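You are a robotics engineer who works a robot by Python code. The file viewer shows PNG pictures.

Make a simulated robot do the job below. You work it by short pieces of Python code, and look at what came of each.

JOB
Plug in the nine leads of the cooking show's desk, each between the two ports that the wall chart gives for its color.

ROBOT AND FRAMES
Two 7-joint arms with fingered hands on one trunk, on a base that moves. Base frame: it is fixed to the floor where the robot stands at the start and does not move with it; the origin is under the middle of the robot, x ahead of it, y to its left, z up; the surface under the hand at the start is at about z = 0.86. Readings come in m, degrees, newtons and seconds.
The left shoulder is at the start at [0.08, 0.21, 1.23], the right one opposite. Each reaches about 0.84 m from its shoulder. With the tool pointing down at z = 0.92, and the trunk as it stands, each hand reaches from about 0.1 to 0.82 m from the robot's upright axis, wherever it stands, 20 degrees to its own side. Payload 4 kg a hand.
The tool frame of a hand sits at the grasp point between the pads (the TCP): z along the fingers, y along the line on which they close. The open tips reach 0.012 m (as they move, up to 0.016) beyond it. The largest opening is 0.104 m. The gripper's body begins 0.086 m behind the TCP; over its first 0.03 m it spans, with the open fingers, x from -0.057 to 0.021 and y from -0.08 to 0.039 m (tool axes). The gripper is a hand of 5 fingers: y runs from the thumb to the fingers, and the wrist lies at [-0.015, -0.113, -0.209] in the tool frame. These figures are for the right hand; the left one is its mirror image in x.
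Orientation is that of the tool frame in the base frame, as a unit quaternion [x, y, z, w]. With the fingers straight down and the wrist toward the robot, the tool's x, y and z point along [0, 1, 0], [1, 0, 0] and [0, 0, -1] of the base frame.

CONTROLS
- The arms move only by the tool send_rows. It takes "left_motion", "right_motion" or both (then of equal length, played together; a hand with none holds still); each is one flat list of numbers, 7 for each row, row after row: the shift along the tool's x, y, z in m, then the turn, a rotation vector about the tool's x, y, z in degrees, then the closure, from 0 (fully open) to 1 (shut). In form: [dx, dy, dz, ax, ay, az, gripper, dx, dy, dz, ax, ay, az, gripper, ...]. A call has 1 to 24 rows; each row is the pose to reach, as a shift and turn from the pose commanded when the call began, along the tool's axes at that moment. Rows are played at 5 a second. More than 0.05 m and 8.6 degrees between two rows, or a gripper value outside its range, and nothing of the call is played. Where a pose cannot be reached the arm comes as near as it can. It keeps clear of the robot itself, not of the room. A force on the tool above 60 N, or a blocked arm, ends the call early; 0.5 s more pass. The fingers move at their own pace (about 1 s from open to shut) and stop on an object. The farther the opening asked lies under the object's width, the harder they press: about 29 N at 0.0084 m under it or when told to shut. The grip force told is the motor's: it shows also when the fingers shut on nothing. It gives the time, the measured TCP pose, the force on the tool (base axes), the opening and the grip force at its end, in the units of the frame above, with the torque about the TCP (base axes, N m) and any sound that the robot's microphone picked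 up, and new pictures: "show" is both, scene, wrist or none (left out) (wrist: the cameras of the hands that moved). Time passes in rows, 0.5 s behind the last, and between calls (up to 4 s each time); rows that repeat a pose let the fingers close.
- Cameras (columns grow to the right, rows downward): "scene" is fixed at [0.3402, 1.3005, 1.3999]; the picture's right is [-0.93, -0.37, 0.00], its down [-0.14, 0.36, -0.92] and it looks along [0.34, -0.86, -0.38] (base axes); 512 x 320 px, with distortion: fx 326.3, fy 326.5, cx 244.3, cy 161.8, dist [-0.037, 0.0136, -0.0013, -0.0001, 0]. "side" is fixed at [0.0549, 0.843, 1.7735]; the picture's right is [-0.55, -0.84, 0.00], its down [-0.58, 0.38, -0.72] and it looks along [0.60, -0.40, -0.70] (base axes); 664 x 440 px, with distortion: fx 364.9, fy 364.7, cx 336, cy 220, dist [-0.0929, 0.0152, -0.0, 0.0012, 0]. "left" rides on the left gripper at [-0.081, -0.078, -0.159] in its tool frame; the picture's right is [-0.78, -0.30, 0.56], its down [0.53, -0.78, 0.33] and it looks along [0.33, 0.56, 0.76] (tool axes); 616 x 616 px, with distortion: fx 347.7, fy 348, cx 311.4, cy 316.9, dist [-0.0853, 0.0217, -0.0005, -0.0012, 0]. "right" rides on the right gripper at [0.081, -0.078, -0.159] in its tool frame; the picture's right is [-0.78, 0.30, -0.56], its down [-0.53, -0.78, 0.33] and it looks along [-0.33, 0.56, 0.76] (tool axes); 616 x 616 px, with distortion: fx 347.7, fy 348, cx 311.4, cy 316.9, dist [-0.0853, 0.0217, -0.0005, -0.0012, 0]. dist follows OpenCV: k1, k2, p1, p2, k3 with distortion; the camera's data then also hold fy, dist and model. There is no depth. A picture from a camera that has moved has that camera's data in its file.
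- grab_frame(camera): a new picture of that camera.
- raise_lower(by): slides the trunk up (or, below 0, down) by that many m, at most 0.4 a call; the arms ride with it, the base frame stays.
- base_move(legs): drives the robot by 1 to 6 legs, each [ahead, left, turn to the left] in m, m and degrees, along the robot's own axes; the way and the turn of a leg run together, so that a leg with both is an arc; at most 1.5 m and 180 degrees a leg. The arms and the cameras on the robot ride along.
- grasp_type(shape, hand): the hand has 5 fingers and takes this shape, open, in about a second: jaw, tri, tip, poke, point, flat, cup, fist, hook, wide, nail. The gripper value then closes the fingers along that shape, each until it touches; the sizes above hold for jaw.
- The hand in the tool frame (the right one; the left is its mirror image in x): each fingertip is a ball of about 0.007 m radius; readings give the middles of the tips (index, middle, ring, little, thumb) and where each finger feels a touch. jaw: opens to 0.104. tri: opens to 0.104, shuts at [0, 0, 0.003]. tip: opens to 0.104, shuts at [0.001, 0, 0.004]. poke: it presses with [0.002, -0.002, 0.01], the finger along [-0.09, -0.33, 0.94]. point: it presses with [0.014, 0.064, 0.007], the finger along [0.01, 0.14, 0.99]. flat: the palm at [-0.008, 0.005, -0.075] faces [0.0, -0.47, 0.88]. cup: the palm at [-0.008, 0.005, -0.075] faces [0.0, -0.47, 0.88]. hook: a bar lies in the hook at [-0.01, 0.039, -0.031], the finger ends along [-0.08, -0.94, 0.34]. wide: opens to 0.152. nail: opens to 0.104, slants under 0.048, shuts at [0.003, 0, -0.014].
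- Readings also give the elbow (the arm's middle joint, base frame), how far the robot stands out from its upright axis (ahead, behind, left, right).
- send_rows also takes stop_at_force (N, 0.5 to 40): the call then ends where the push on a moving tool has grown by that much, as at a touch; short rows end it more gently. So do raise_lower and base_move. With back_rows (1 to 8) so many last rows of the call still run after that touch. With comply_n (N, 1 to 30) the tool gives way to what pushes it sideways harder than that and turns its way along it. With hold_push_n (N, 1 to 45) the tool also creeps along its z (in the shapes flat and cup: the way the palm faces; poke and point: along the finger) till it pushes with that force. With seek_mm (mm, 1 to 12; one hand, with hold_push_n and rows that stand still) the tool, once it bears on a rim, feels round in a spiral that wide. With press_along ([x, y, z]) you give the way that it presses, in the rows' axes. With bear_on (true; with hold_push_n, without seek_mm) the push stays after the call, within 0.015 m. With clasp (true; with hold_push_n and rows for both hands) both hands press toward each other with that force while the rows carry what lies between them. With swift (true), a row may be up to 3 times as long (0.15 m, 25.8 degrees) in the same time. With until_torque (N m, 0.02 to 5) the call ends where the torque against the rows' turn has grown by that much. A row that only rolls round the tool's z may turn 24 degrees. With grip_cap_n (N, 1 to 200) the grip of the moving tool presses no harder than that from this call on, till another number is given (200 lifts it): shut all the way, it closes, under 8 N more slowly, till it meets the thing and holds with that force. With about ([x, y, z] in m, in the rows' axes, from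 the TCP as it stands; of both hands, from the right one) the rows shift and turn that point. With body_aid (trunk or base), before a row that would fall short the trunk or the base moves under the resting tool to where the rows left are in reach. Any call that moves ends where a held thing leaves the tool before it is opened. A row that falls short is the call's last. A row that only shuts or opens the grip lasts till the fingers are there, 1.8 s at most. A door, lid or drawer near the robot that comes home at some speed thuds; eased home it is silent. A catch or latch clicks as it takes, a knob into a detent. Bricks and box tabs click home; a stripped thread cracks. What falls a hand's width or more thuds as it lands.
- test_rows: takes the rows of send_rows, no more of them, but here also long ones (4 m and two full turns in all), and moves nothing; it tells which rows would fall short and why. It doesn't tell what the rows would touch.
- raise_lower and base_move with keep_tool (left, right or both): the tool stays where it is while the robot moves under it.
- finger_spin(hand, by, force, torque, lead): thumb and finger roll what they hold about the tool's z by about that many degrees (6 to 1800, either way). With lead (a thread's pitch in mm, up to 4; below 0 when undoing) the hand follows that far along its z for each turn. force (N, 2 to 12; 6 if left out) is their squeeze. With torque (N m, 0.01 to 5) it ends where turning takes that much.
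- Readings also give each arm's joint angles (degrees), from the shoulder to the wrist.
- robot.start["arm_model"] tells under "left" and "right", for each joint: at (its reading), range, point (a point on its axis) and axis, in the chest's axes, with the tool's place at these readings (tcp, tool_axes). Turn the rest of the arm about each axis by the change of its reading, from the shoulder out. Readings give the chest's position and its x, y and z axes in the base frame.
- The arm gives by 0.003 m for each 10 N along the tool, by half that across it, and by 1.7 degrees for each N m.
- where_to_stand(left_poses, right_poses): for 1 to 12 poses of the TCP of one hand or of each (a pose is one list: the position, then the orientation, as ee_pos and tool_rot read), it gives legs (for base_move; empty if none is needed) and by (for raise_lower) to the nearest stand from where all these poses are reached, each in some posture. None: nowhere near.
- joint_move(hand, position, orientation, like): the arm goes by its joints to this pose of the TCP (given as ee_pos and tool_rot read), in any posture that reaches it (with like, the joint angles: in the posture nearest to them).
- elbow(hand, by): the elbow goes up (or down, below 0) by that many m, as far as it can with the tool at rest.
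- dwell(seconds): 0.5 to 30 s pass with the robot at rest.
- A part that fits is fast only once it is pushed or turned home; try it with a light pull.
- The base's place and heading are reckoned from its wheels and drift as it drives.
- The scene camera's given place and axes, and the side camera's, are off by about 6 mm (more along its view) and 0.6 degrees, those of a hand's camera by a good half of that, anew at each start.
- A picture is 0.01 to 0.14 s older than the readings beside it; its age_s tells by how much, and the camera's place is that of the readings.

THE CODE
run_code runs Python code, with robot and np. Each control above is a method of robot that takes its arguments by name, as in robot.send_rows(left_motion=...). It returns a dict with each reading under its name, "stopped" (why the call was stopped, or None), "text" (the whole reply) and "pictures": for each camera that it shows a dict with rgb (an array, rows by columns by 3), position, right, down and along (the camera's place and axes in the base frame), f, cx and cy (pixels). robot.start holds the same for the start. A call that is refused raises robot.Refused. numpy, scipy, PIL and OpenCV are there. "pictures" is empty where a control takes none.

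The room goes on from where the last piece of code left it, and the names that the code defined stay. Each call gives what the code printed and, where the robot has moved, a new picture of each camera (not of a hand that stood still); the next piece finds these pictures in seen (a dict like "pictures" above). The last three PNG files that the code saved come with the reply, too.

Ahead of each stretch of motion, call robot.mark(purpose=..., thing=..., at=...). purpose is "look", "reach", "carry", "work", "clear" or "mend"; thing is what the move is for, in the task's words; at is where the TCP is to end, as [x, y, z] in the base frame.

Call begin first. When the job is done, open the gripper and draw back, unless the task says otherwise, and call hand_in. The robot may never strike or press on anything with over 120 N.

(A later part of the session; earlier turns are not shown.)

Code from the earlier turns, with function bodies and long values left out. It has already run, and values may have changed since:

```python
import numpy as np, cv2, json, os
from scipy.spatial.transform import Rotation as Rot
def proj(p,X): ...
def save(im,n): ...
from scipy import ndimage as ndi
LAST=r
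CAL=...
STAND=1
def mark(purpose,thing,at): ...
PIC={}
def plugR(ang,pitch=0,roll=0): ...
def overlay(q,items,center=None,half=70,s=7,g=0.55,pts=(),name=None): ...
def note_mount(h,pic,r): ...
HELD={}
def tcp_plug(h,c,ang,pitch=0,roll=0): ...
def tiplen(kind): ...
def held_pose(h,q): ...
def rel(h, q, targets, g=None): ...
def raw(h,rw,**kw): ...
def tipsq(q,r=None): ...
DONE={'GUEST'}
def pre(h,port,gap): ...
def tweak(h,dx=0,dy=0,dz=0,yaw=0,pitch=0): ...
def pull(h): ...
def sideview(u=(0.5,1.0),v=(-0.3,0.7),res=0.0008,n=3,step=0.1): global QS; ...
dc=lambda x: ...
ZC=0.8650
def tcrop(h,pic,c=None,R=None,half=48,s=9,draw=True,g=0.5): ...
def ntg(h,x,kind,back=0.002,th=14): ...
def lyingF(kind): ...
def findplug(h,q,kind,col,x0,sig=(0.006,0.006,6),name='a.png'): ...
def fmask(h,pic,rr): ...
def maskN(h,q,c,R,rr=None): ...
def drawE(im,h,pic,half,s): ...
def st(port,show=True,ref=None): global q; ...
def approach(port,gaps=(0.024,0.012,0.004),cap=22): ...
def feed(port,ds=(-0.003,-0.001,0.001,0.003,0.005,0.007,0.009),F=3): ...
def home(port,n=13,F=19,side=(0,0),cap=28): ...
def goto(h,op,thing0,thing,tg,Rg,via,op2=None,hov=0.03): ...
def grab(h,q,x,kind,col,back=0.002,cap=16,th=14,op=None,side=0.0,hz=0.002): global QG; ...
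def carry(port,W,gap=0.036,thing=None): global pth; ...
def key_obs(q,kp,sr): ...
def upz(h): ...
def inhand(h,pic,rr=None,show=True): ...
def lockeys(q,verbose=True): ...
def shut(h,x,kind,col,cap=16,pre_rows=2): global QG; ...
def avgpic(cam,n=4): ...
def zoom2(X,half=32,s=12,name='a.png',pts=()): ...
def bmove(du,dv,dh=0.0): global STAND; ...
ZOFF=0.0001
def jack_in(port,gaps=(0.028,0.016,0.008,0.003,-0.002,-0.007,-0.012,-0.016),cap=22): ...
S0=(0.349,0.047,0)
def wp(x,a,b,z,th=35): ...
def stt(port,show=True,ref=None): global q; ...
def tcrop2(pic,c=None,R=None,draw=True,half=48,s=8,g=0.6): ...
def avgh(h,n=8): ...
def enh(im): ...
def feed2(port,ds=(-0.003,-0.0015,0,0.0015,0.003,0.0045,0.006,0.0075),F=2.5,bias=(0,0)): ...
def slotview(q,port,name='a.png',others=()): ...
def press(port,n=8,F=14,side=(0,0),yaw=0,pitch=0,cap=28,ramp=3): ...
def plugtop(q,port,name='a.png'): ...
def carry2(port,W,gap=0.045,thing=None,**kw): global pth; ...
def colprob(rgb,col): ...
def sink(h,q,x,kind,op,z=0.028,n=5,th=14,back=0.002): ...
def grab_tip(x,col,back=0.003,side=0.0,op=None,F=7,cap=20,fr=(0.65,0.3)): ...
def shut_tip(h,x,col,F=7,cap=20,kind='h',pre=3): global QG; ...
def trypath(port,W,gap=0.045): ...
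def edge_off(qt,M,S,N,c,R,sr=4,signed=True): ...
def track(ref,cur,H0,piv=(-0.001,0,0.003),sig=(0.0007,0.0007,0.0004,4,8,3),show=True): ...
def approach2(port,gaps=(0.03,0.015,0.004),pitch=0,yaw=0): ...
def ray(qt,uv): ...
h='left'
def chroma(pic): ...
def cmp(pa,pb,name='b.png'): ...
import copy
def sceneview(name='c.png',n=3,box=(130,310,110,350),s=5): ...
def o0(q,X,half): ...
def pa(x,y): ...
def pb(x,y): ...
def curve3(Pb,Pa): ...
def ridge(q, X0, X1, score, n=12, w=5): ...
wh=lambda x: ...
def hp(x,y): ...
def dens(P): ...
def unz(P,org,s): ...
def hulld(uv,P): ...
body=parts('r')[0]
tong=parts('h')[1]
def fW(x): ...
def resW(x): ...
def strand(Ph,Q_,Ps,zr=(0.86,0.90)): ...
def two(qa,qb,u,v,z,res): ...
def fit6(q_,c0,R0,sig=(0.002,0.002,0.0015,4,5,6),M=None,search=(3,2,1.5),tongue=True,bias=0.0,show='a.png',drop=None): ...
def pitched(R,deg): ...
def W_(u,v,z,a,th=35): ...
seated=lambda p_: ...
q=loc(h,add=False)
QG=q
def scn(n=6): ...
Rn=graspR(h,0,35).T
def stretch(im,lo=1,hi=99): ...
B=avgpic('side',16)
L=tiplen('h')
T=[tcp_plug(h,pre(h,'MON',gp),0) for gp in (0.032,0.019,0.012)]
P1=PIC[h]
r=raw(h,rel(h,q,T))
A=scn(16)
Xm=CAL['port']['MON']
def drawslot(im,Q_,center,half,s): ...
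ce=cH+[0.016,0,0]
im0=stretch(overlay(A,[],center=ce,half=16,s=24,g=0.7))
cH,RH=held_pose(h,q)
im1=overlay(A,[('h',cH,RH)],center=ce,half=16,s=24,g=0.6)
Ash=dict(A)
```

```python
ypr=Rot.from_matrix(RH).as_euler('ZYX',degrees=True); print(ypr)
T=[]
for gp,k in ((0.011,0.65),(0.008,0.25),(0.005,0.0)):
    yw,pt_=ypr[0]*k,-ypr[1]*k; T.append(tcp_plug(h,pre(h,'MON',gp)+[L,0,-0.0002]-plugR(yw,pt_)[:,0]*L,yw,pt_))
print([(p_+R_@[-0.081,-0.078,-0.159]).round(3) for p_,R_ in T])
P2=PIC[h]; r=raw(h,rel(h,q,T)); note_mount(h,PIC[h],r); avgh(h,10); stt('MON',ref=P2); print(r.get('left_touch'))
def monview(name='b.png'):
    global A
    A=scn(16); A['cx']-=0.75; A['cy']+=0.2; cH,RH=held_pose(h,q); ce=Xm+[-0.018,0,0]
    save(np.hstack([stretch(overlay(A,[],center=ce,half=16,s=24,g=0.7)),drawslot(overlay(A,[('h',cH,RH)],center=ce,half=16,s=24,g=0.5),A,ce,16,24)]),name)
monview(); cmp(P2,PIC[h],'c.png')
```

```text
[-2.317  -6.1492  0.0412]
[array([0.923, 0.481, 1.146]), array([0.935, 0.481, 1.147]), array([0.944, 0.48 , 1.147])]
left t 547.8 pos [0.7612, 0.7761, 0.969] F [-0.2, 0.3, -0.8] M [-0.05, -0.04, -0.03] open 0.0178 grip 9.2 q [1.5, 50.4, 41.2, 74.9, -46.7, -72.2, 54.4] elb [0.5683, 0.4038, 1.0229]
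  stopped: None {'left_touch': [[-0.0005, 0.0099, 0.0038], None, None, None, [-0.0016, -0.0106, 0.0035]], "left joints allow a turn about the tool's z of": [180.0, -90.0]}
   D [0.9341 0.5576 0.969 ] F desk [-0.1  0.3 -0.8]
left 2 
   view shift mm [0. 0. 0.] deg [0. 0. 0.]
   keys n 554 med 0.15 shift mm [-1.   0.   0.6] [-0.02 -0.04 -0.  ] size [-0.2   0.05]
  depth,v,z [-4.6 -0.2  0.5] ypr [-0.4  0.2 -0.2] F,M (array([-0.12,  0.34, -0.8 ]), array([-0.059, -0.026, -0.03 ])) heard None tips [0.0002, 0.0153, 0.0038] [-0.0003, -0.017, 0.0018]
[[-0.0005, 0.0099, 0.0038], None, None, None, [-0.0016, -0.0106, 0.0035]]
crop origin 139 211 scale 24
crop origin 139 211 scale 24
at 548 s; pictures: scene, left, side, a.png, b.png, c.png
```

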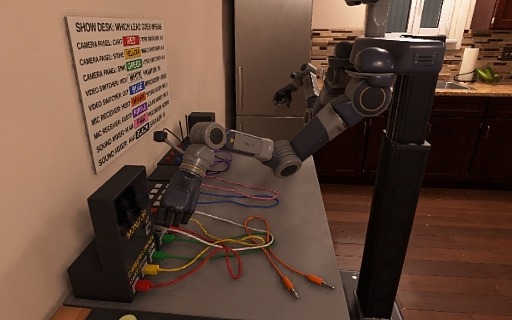

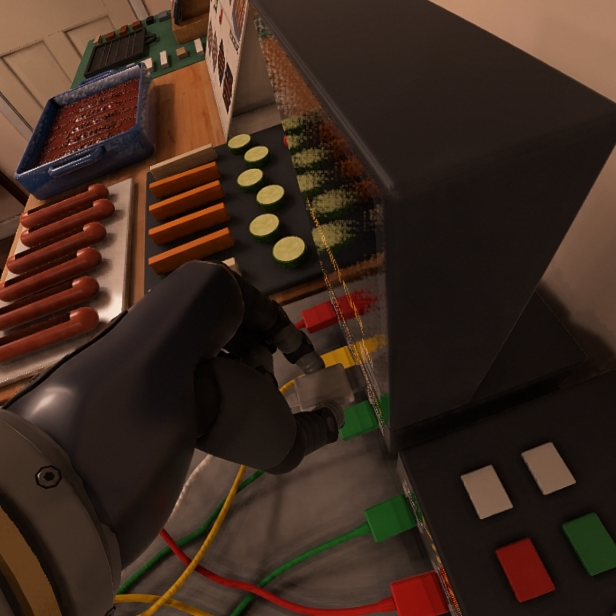

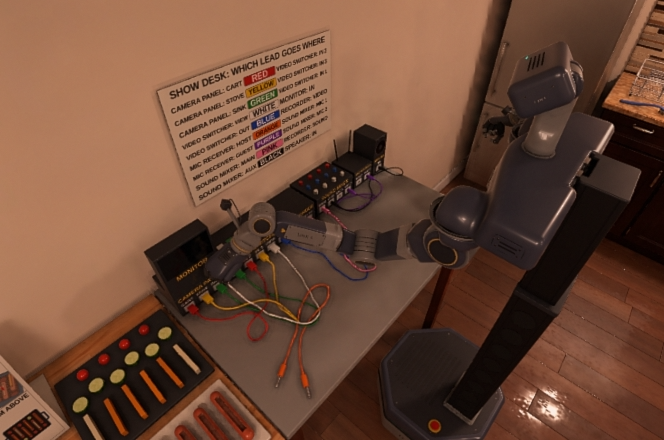

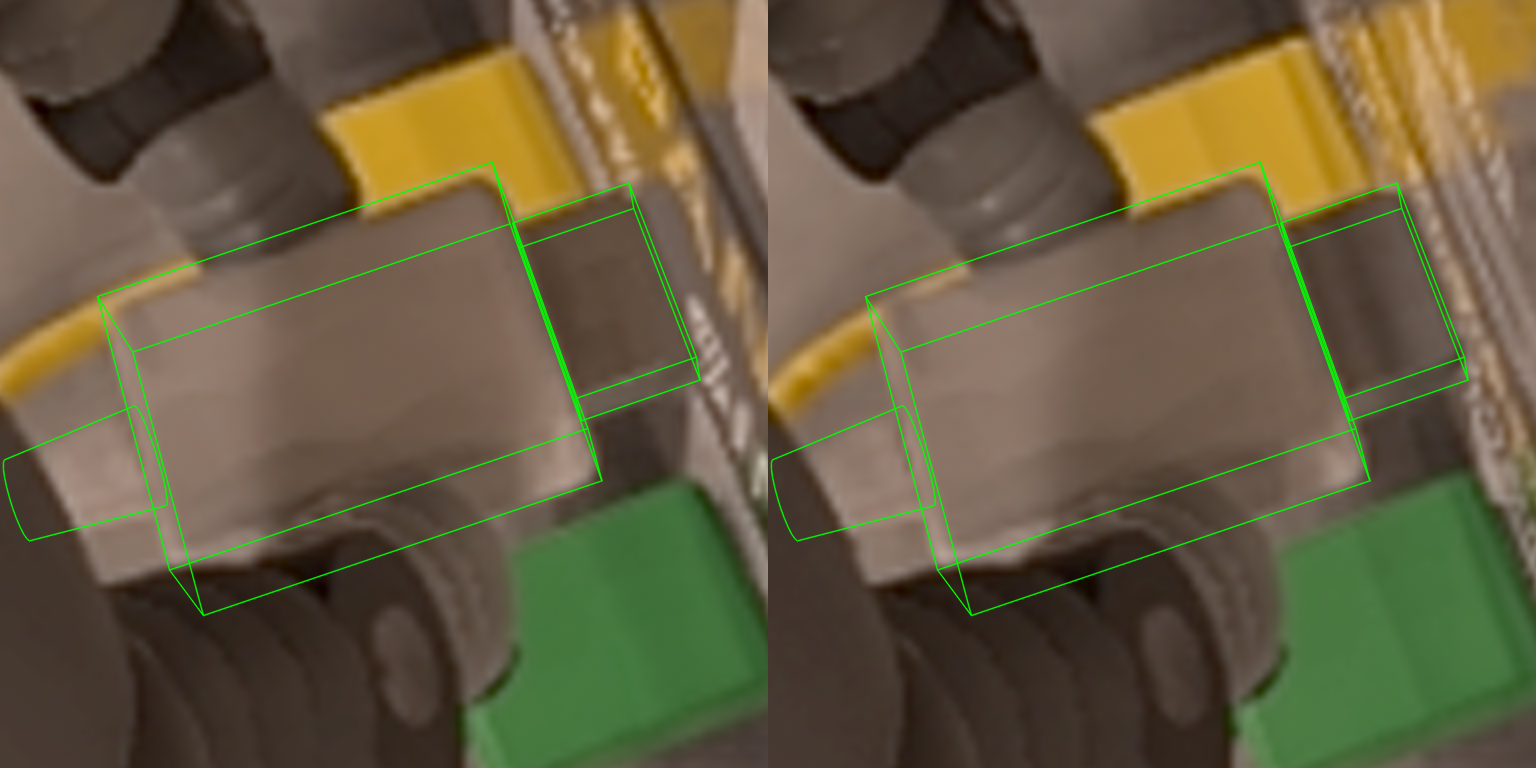

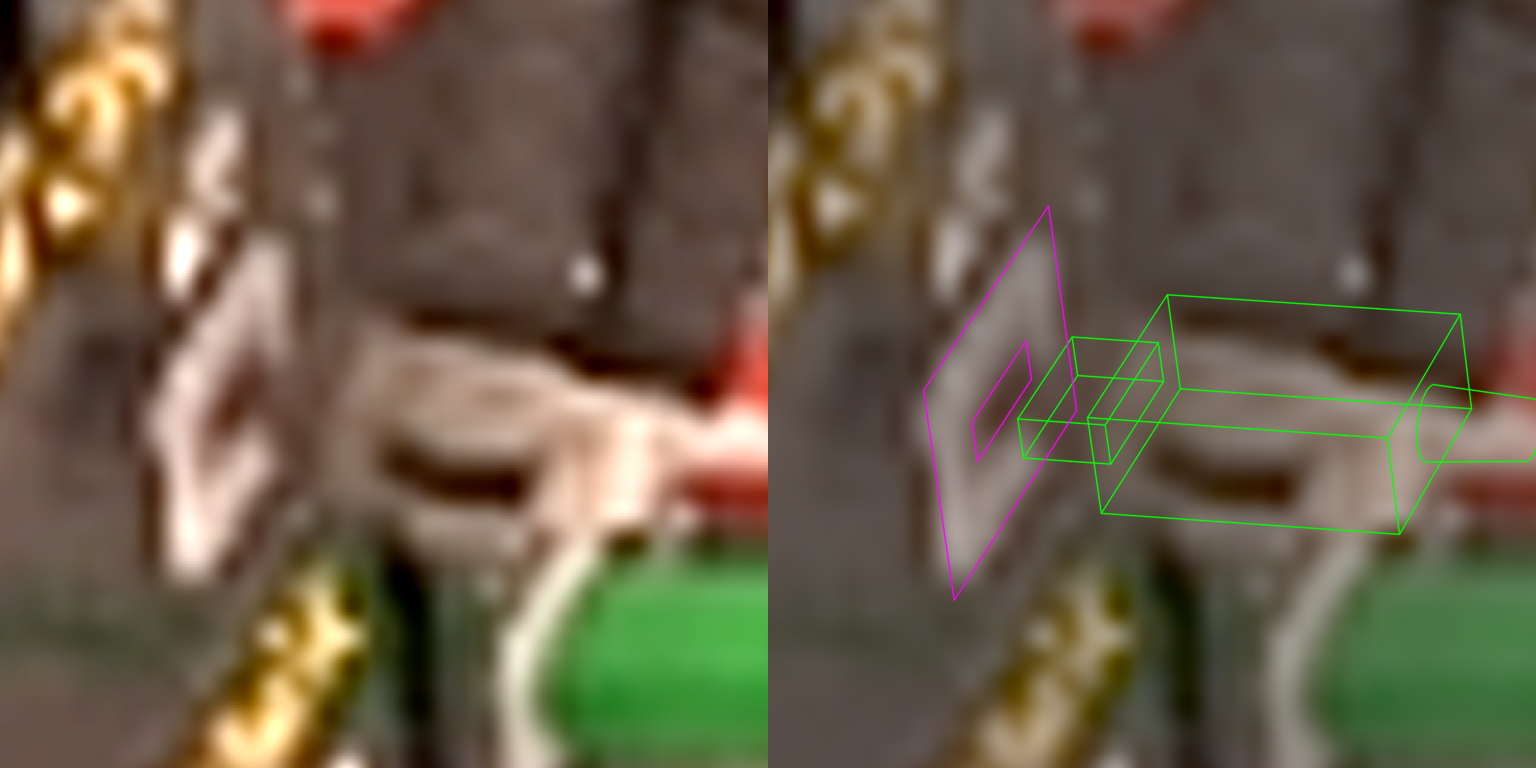

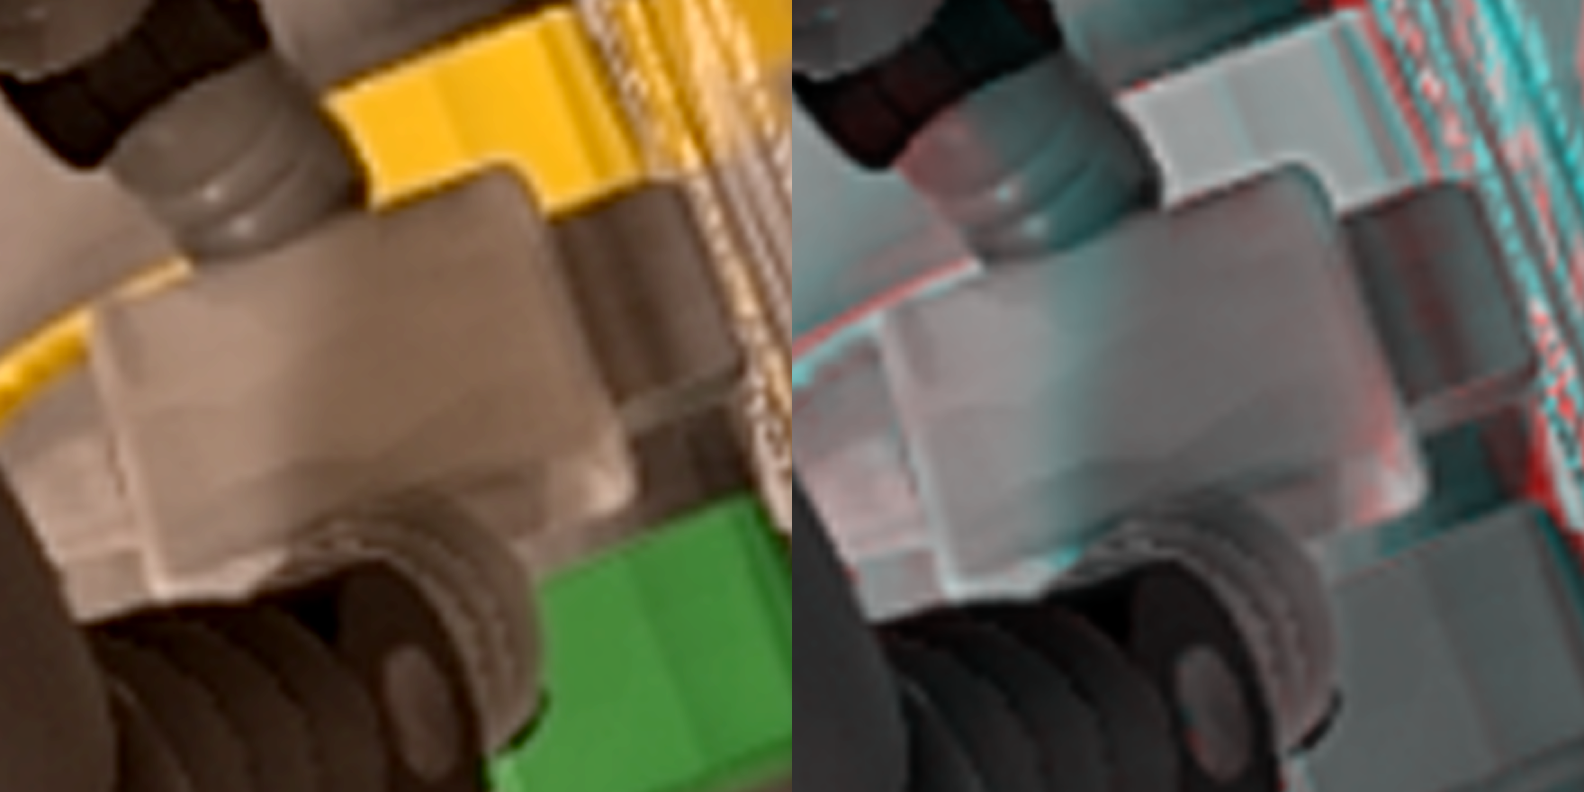

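```python
o=proj(A,Xm).astype(int)-[7,10]; Wd,Hh=16,20
In=A['rgb'].astype(float).mean(2)[o[1]:o[1]+Hh,o[0]:o[0]+Wd]; Io=Ash['rgb'].astype(float).mean(2)[o[1]:o[1]+Hh,o[0]:o[0]+Wd]
np.set_printoptions(linewidth=200)
print(o); print(Io[4:18,3:14].round().astype(int)); print(In[4:18,3:14].round().astype(int))
def cover(P,S=16):
    m=np.zeros((Hh*S,Wd*S),np.uint8); uv=(proj(A,P)-o)*S+(S-1)/2; cv2.fillConvexPoly(m,cv2.convexHull((uv*16).astype(np.int32)),255,cv2.LINE_AA,4); return m/255.
def down(m,sg,S=16): return ndi.gaussian_filter(m,sg*S).reshape(Hh,S,Wd,S).mean((1,3))
def rect(w_,h_,du=0): return Xm+np.array([[du,-w_,-h_],[du,w_,-h_],[du,w_,h_],[du,-w_,h_]])
cH,RH=held_pose(h,q)
def plate_pts(w_,h_,r_=0.003): return Xm+np.array([[0,sx*(w_-r_)+r_*np.cos(a),sz*(h_-r_)+r_*np.sin(a)] for sx in(-1,1) for sz in(-1,1) for a in np.linspace(0,6.28,16)])
def sim(x,tg=None):
    A['cx']+=x[0]; A['cy']+=x[1]
    pl=cover(plate_pts(0.016+x[2]*1e-3,0.012+x[3]*1e-3))*(1-cover(rect(0.0074,0.0026)))
    Ls=[pl]
    if tg is not None:
        t=cover(tong@RH.T+cH+tg); b=cover(body@RH.T+cH+tg); top=cover(tong[tong[:,2]>0]@RH.T+cH+tg)
        Ls=[pl*(1-np.maximum(t,b)),top*(1-b),(t-top).clip(0,1)*(1-b),b]
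    A['cx']-=x[0]; A['cy']-=x[1]
    return [(1+x[5])*down(m,x[4])-x[5]*down(m,x[4]+0.7) for m in Ls]
reg=down(cover(plate_pts(0.019,0.0135)),0.4)>0.25
def lin(I,Ls,reg):
    M=np.c_[np.ones(reg.sum()),np.array([l[reg] for l in Ls]).T]; k=np.linalg.lstsq(M,I[reg],rcond=None)[0]; return M@k-I[reg],k
from scipy.optimize import minimize
s0=minimize(lambda x:(lin(Io,sim(x),reg)[0]**2).mean(),[0,0,0,0,0.35,0.4],method='Powell',options={'xtol':0.02,'ftol':1e-3}); print('plate',s0.x.round(2),np.sqrt(s0.fun),lin(Io,sim(s0.x),reg)[1].round())
for du in (-0.001,0,0.001):
    print(du,[(dz,round(np.sqrt((lin(In,sim(s0.x,np.array([du,-0.38*dz*1e-3,dz*1e-3])),reg)[0]**2).mean()),2)) for dz in (-2,-1,0,0.5,1,1.5,2,3,4)])
print(lin(In,sim(s0.x,np.array([0,0,0.001])),reg)[1].round())
```

```text
[141 217]
[[ 29  20 149  79  20  75  78  25  26  17  18]
 [ 25  20 128  19  52 100  97  26  25  18  18]
 [ 26  21  50  23  83  91  94  24  25  23  16]
 [ 25  21  19  88 100  86  92  22  20  27  14]
 [ 23  19  53  99  85  55  81  22  18  16  26]
 [ 21  19 105  96  55  25  77  24  19  25  47]
 [ 18  44 102  80  26  37  85  28  20  38  55]
 [ 17  68  99  56  18  67  89  22  19  38  45]
 [ 18  52  98  51  48  89  59  18  17  20  20]
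 [ 22  25 103  67  82  93  40  20  23  17   6]
 [ 25  17 104  96  96  53  16  23  28  19  13]
 [ 24  16 102 101  77  22  20  33  17  25  18]
 [ 23  18 101 102  57  20  25  15  18  21  12]
 [ 26  20  76  70  18  25  23  15  29  17  14]]
[[ 27  18 114  59  18  53  53  22  24  18  19]
 [ 23  19  98  16  40  71  63  22  22  18  18]
 [ 23  19  38  20  63  64  59  19  21  22  18]
 [ 20  16  14  60  70  54  53  22  25  25  31]
 [ 15  12  37  69  58  35  47  27  25  26  40]
 [ 14  15  77  72  38  20  29  25  24  30  45]
 [ 15  34  77  63  21  17  24  24  22  37  41]
 [ 15  54  77  43  15  29  22  21  26  34  33]
 [ 17  42  79  42  37  56  29  17  27  36  28]
 [ 21  20  81  51  62  75  35  19  26  35  27]
 [ 23  14  81  72  77  48  17  21  27  32  33]
 [ 24  16  90  85  66  24  22  33  19  24  21]
 [ 24  16  88  89  49  18  25  17  18  21  14]
 [ 23  19  65  66  18  23  24  17  31  19  15]]
plate [-0.24  0.22 -0.6  -0.2   0.33  0.79] 9.58031725897133 [23. 61.]
-0.001 [(-2, np.float64(11.49)), (-1, np.float64(10.81)), (0, np.float64(10.04)), (0.5, np.float64(9.62)), (1, np.float64(9.23)), (1.5, np.float64(8.92)), (2, np.float64(8.79)), (3, np.float64(9.15)), (4, np.float64(9.83))]
0 [(-2, np.float64(10.72)), (-1, np.float64(9.86)), (0, np.float64(9.02)), (0.5, np.float64(8.63)), (1, np.float64(8.3)), (1.5, np.float64(8.05)), (2, np.float64(7.99)), (3, np.float64(8.61)), (4, np.float64(9.49))]
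0.001 [(-2, np.float64(9.73)), (-1, np.float64(9.09)), (0, np.float64(8.61)), (0.5, np.float64(8.36)), (1, np.float64(8.12)), (1.5, np.float64(7.89)), (2, np.float64(7.87)), (3, np.float64(8.57)), (4, np.float64(9.49))]
[21. 45.  4.  8. 26.]
at 548 s; pictures: none, as the robot has not moved
```

```python
print('ZOFF',ZOFF)
tweak(h,dz=0.0016,dy=-0.0006)
P3=PIC[h]
r=feed2('MON',F=2.5)
monview(); cmp(P3,PIC[h],'c.png')
```

```text
ZOFF 0.0001
  tip error [-4.6 -0.9  2. ]
left t 550.2 pos [0.7662, 0.7782, 0.9665] F [-0.9, -0.7, 0.2] M [-0.01, -0.02, 0.0] open 0.0163 grip 13.6 q [1.9, 51.0, 40.9, 73.1, -47.1, -71.4, 55.3] elb [0.5697, 0.4032, 1.0222]
  stopped: stopped in row 7 (left hand): the force on the tool changed by as much as was asked; the commanded pose now lies on the row's line, as far along as the tool got {'left_touch': [[0.0003, 0.0103, 0.0043], None, None, None, [-0.0009, -0.0109, 0.003]], "left joints allow a turn about the tool's z of": [170.0, -80.0], 'stopped in row 7 (left hand)': "the force on the tool changed by as much as was asked; the commanded pose now lies on the row's line, as far along as the tool got"}
   D [0.9395 0.5584 0.9665] F desk [-1.1 -0.4  0.2]
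left 2 
   view shift mm [0. 0. 0.] deg [0. 0. 0.]
   keys n 580 med 0.17 shift mm [-0.7  0.1  1.7] [-0.   -0.    0.01] size [-0.25  0.04]
  depth,v,z [ 1.3  0.2 -0.9] ypr [-0.4  0.2 -0.3] F,M (array([-1.05, -0.44,  0.2 ]), array([-0.015, -0.017,  0.   ])) heard None tips [0.0002, 0.0141, 0.0044] [-0.0018, -0.0166, 0.0025]
crop origin 139 211 scale 24
crop origin 139 211 scale 24
at 550 s; pictures: scene, left, side, a.png, b.png, c.png
```

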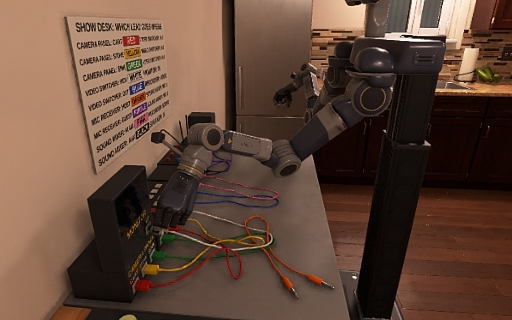

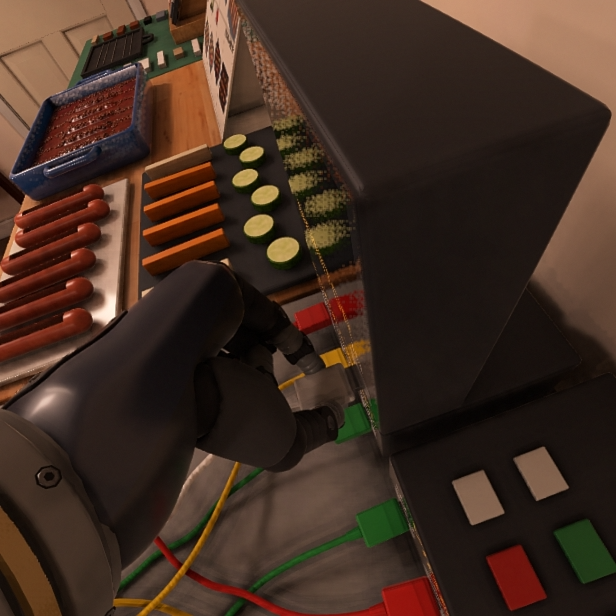

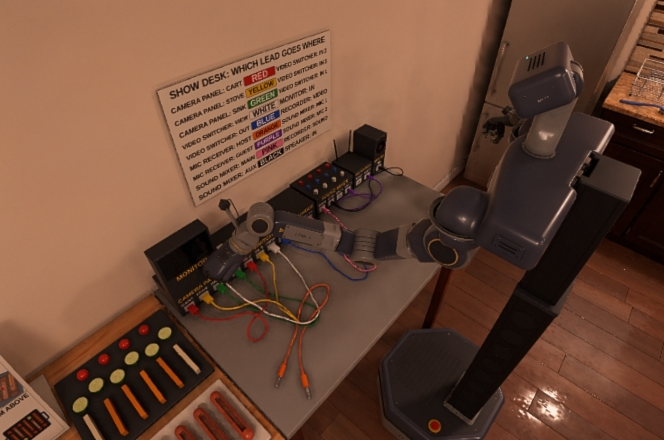

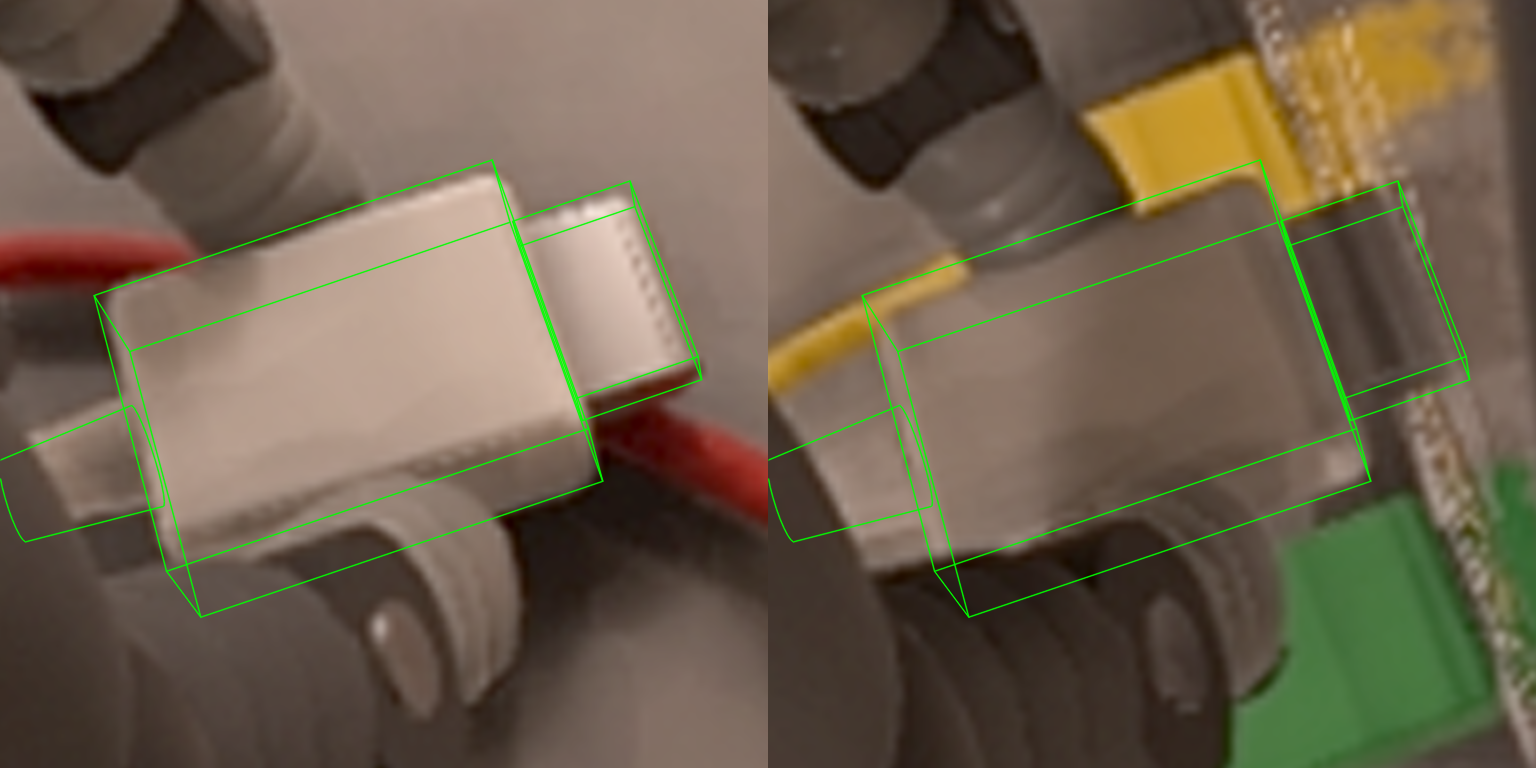

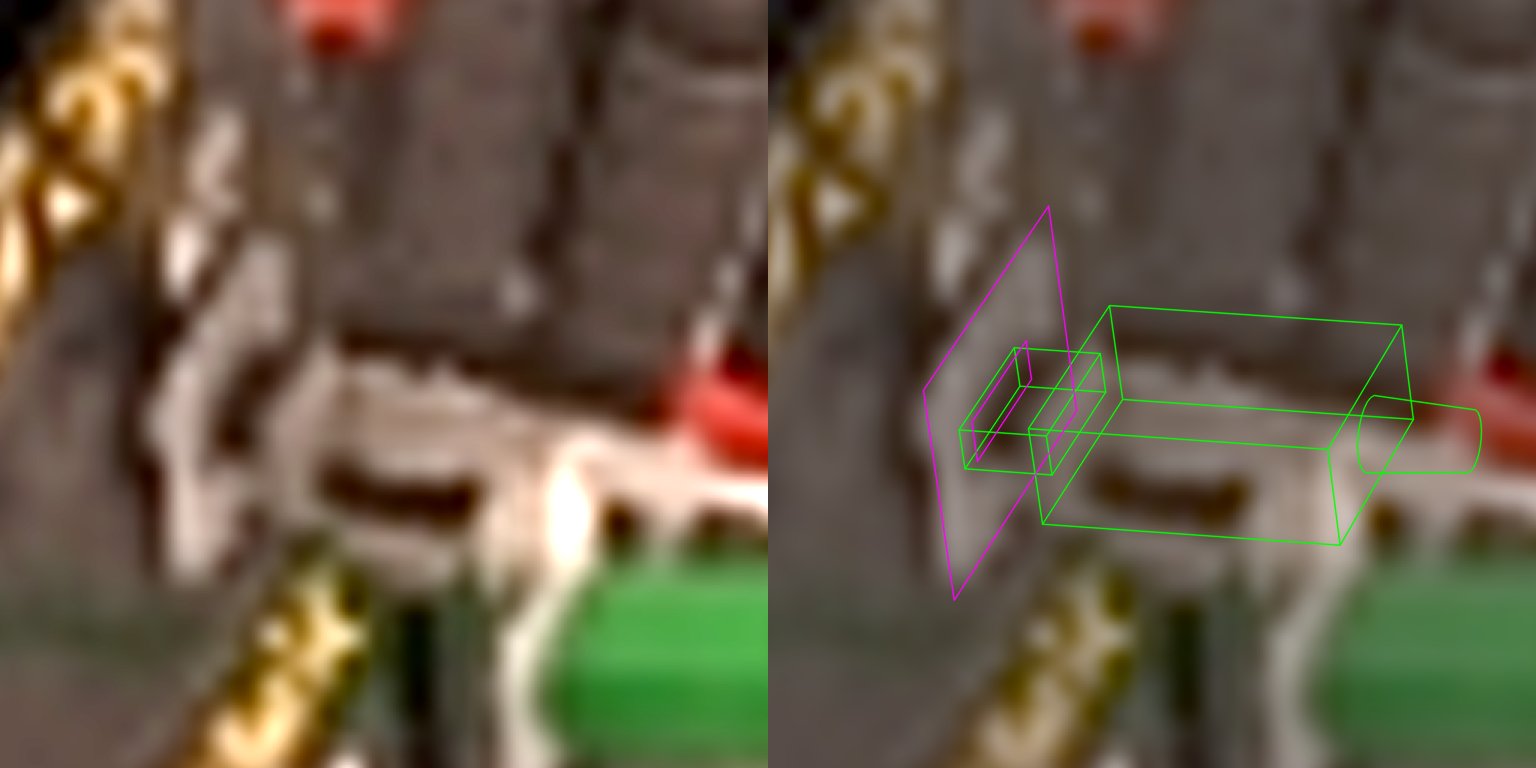

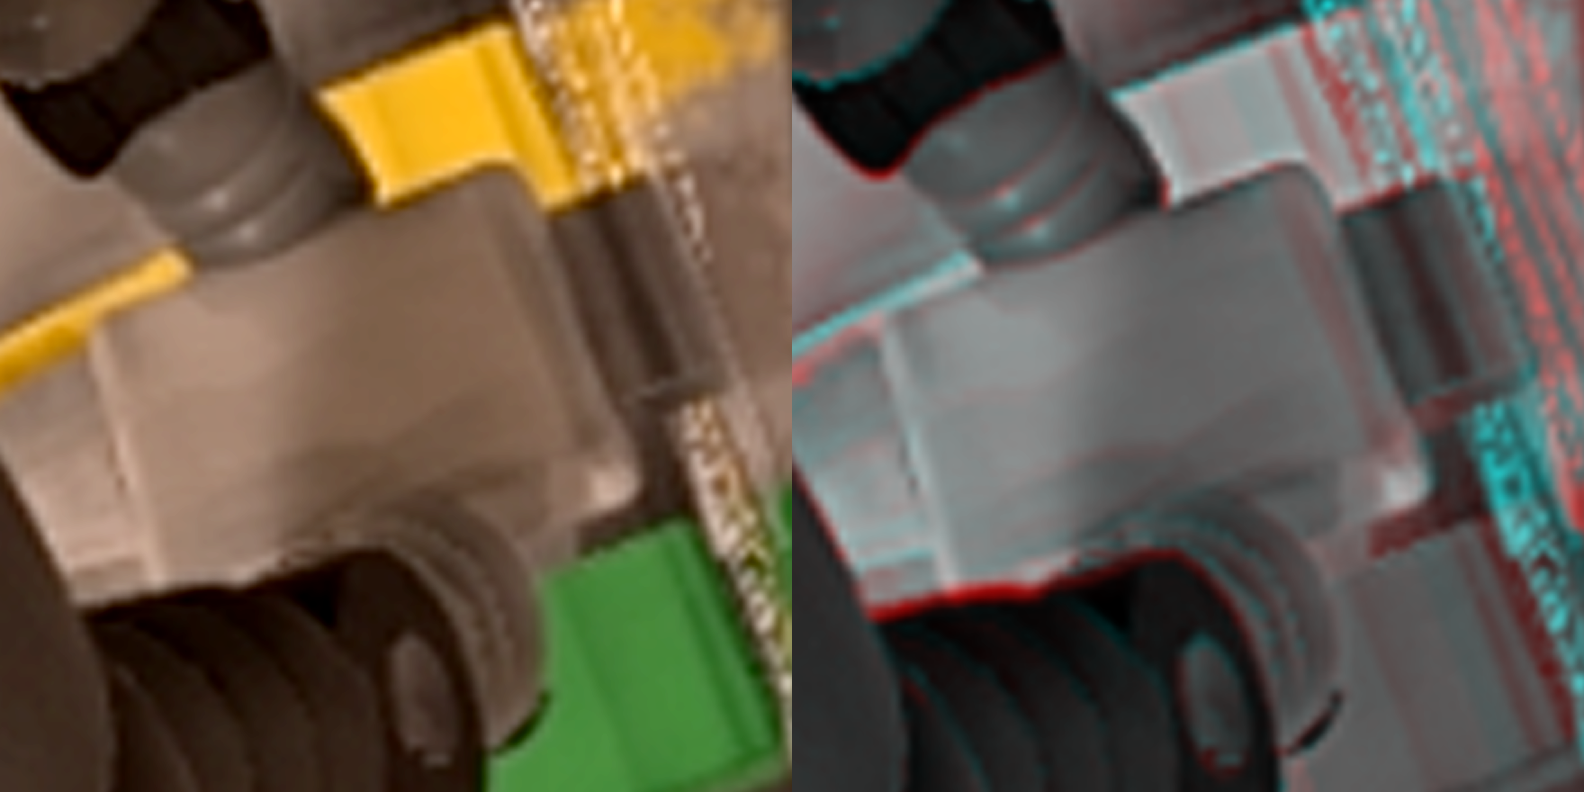

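```python
P4=PIC[h]
r=press('MON',n=13,F=18,side=(-0.003,0.0),yaw=2,ramp=4)
monview(); plugtop(q,'MON','c.png')
```

```text
left t 553.5 pos [0.7789, 0.7812, 0.9679] F [-13.9, -5.1, 3.1] M [-0.09, 0.04, 0.14] open 0.0143 grip 27.9 q [2.5, 53.7, 39.6, 67.5, -51.6, -71.5, 61.3] elb [0.5773, 0.4111, 1.0344]
  stopped: None {'left_mean force': [-13.64, -3.47, 1.68], 'left_touch': [[0.0004, 0.0104, 0.0039], None, None, None, [0.0039, -0.0101, 0.002]], 'right_mean force': [0.04, 0.03, 0.02], "left joints allow a turn about the tool's z of": [170.0, -70.0], 'heard': 'snap'}
   D [0.9525 0.558  0.9679] F desk [-14.7  -1.3   3.1]
left 2 
   view shift mm [0. 0. 0.] deg [0. 0. 0.]
   keys n 556 med 0.13 shift mm [-2.   0.8  0.6] [ 0.   -0.05  0.04] size [-0.3  -0.02]
  depth,v,z [13.6  0.   1. ] ypr [ 2.5  0.8 -0.1] F,M (array([-14.07,   0.18,   1.68]), array([-0.077,  0.062,  0.14 ])) heard snap tips [0.0002, 0.0141, 0.0044] [0.004, -0.0146, 0.0023]
crop origin 139 211 scale 24
crop origin 139 211 scale 24
at 554 s; pictures: scene, left, side, a.png, b.png, c.png
```

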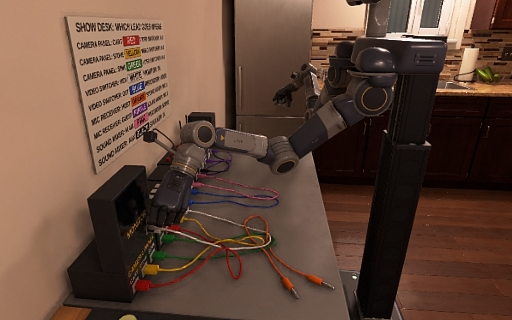

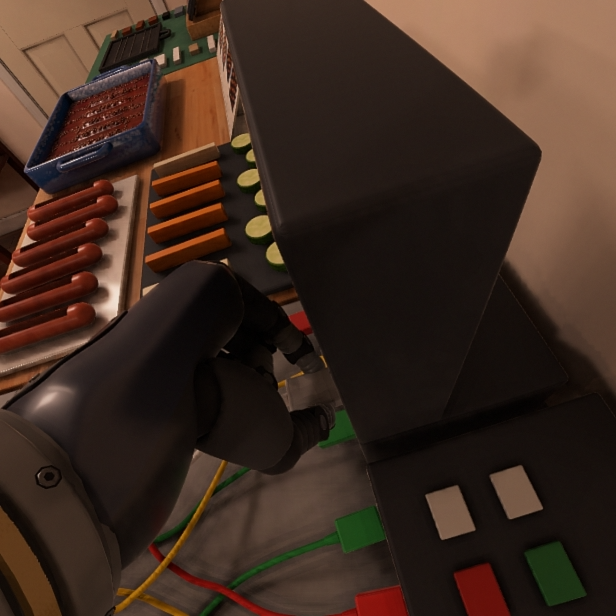

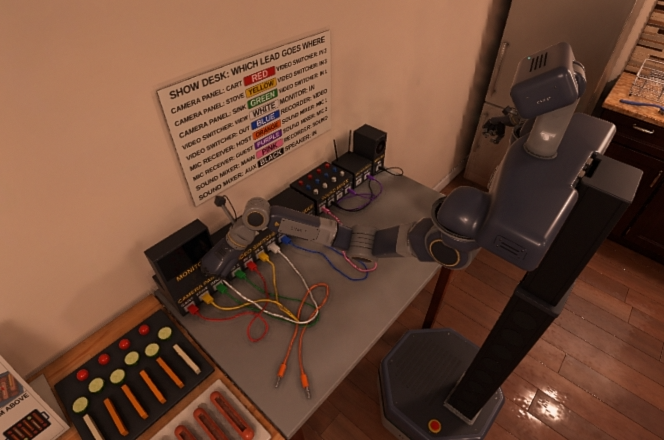

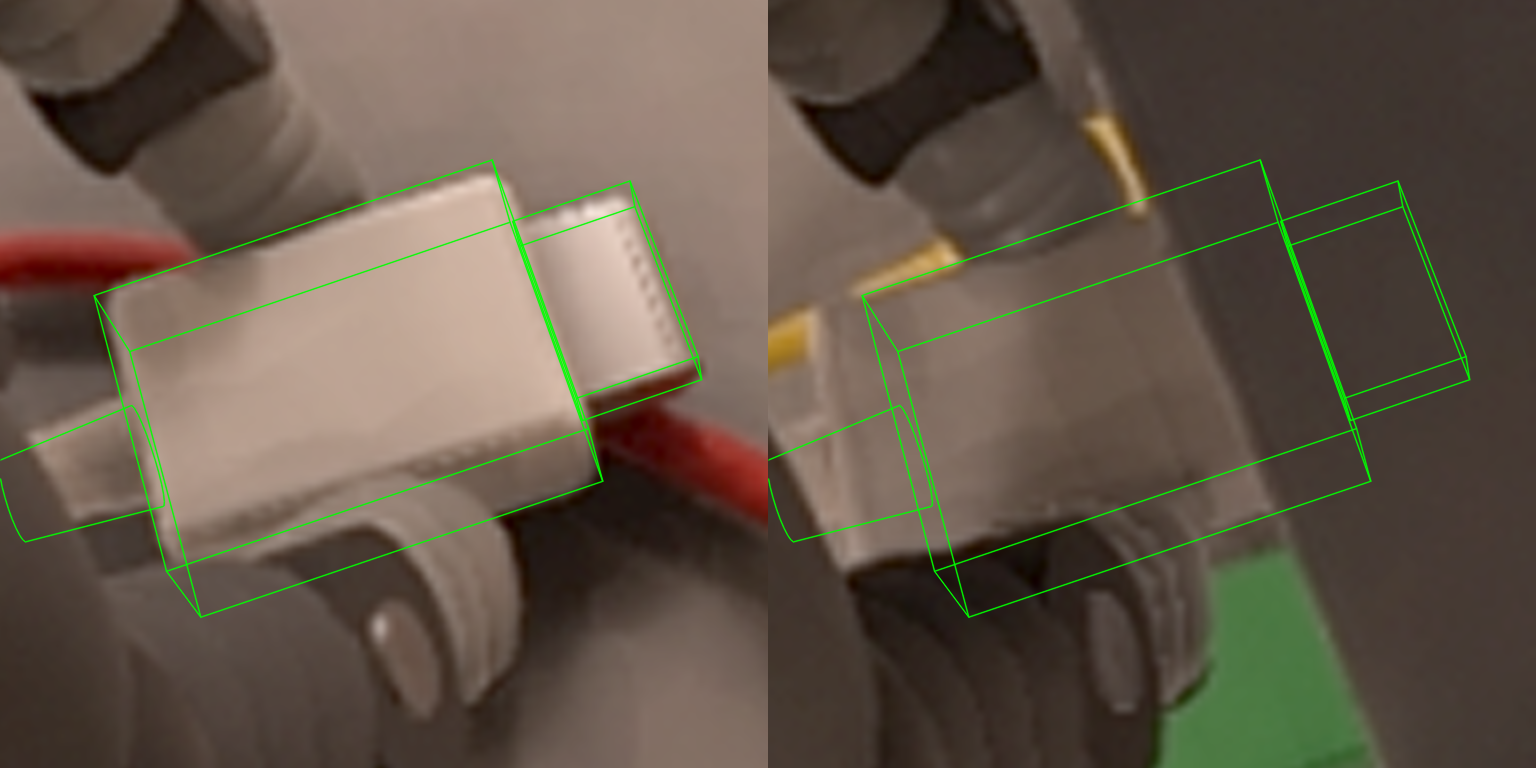

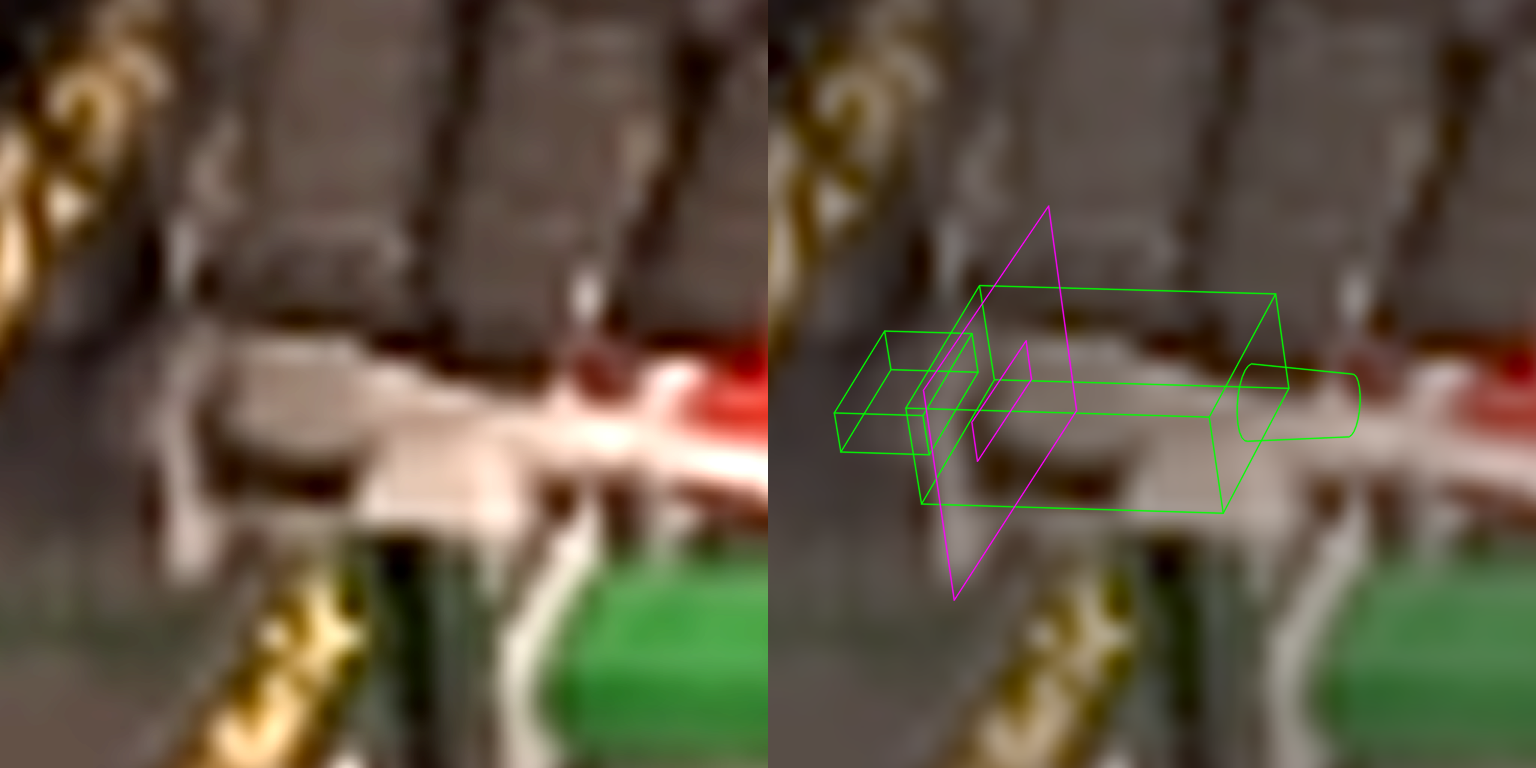

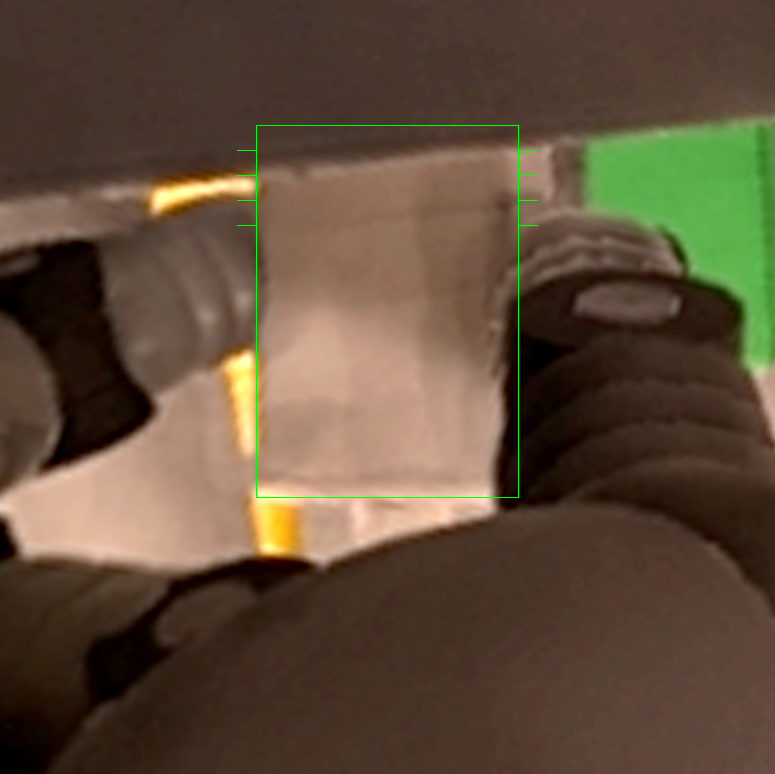

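```python
r=pull(h); DONE.add('MON')
save(sideview(u=(0.50,0.92),v=(0.22,0.70),res=0.00035,n=8,step=0.05),'a.png')
zoom2([0.70,0.46,ZC],half=50,s=9,name='b.png')
print(S0 if 'S0' in globals() else '',CAL['stand'][STAND],LAST['stands out'],LAST['robot x, y, heading'])
```

```text
left t 555.1 pos [0.7741, 0.7784, 0.9671] F [4.4, 3.0, -0.4] M [0.03, -0.04, -0.02] open 0.0141 grip 27.7 q [1.8, 52.0, 40.0, 70.9, -49.8, -71.6, 59.4] elb [0.5765, 0.4005, 1.0287]
  stopped: None {'left_mean force': [0.35, 2.05, 1.11], 'left_touch': [[-0.0001, 0.0105, 0.0036], None, None, None, [0.0002, -0.011, 0.0013]], 'right_mean force': [-0.11, 0.2, 0.03], "left joints allow a turn about the tool's z of": [170.0, -80.0]}
   D [0.9471 0.5565 0.9671] F desk [ 5.   1.8 -0.4]
pull [ 5.03  1.76 -0.4 ] moved mm -5.4
(0.349, 0.047, 0) [ 0.0036 -0.0046  0.2622] [0.606, 0.27, 0.558, 0.7] [0.3289, 0.1326, 14.4]
at 555 s; pictures: scene, left, side, a.png, b.png
```

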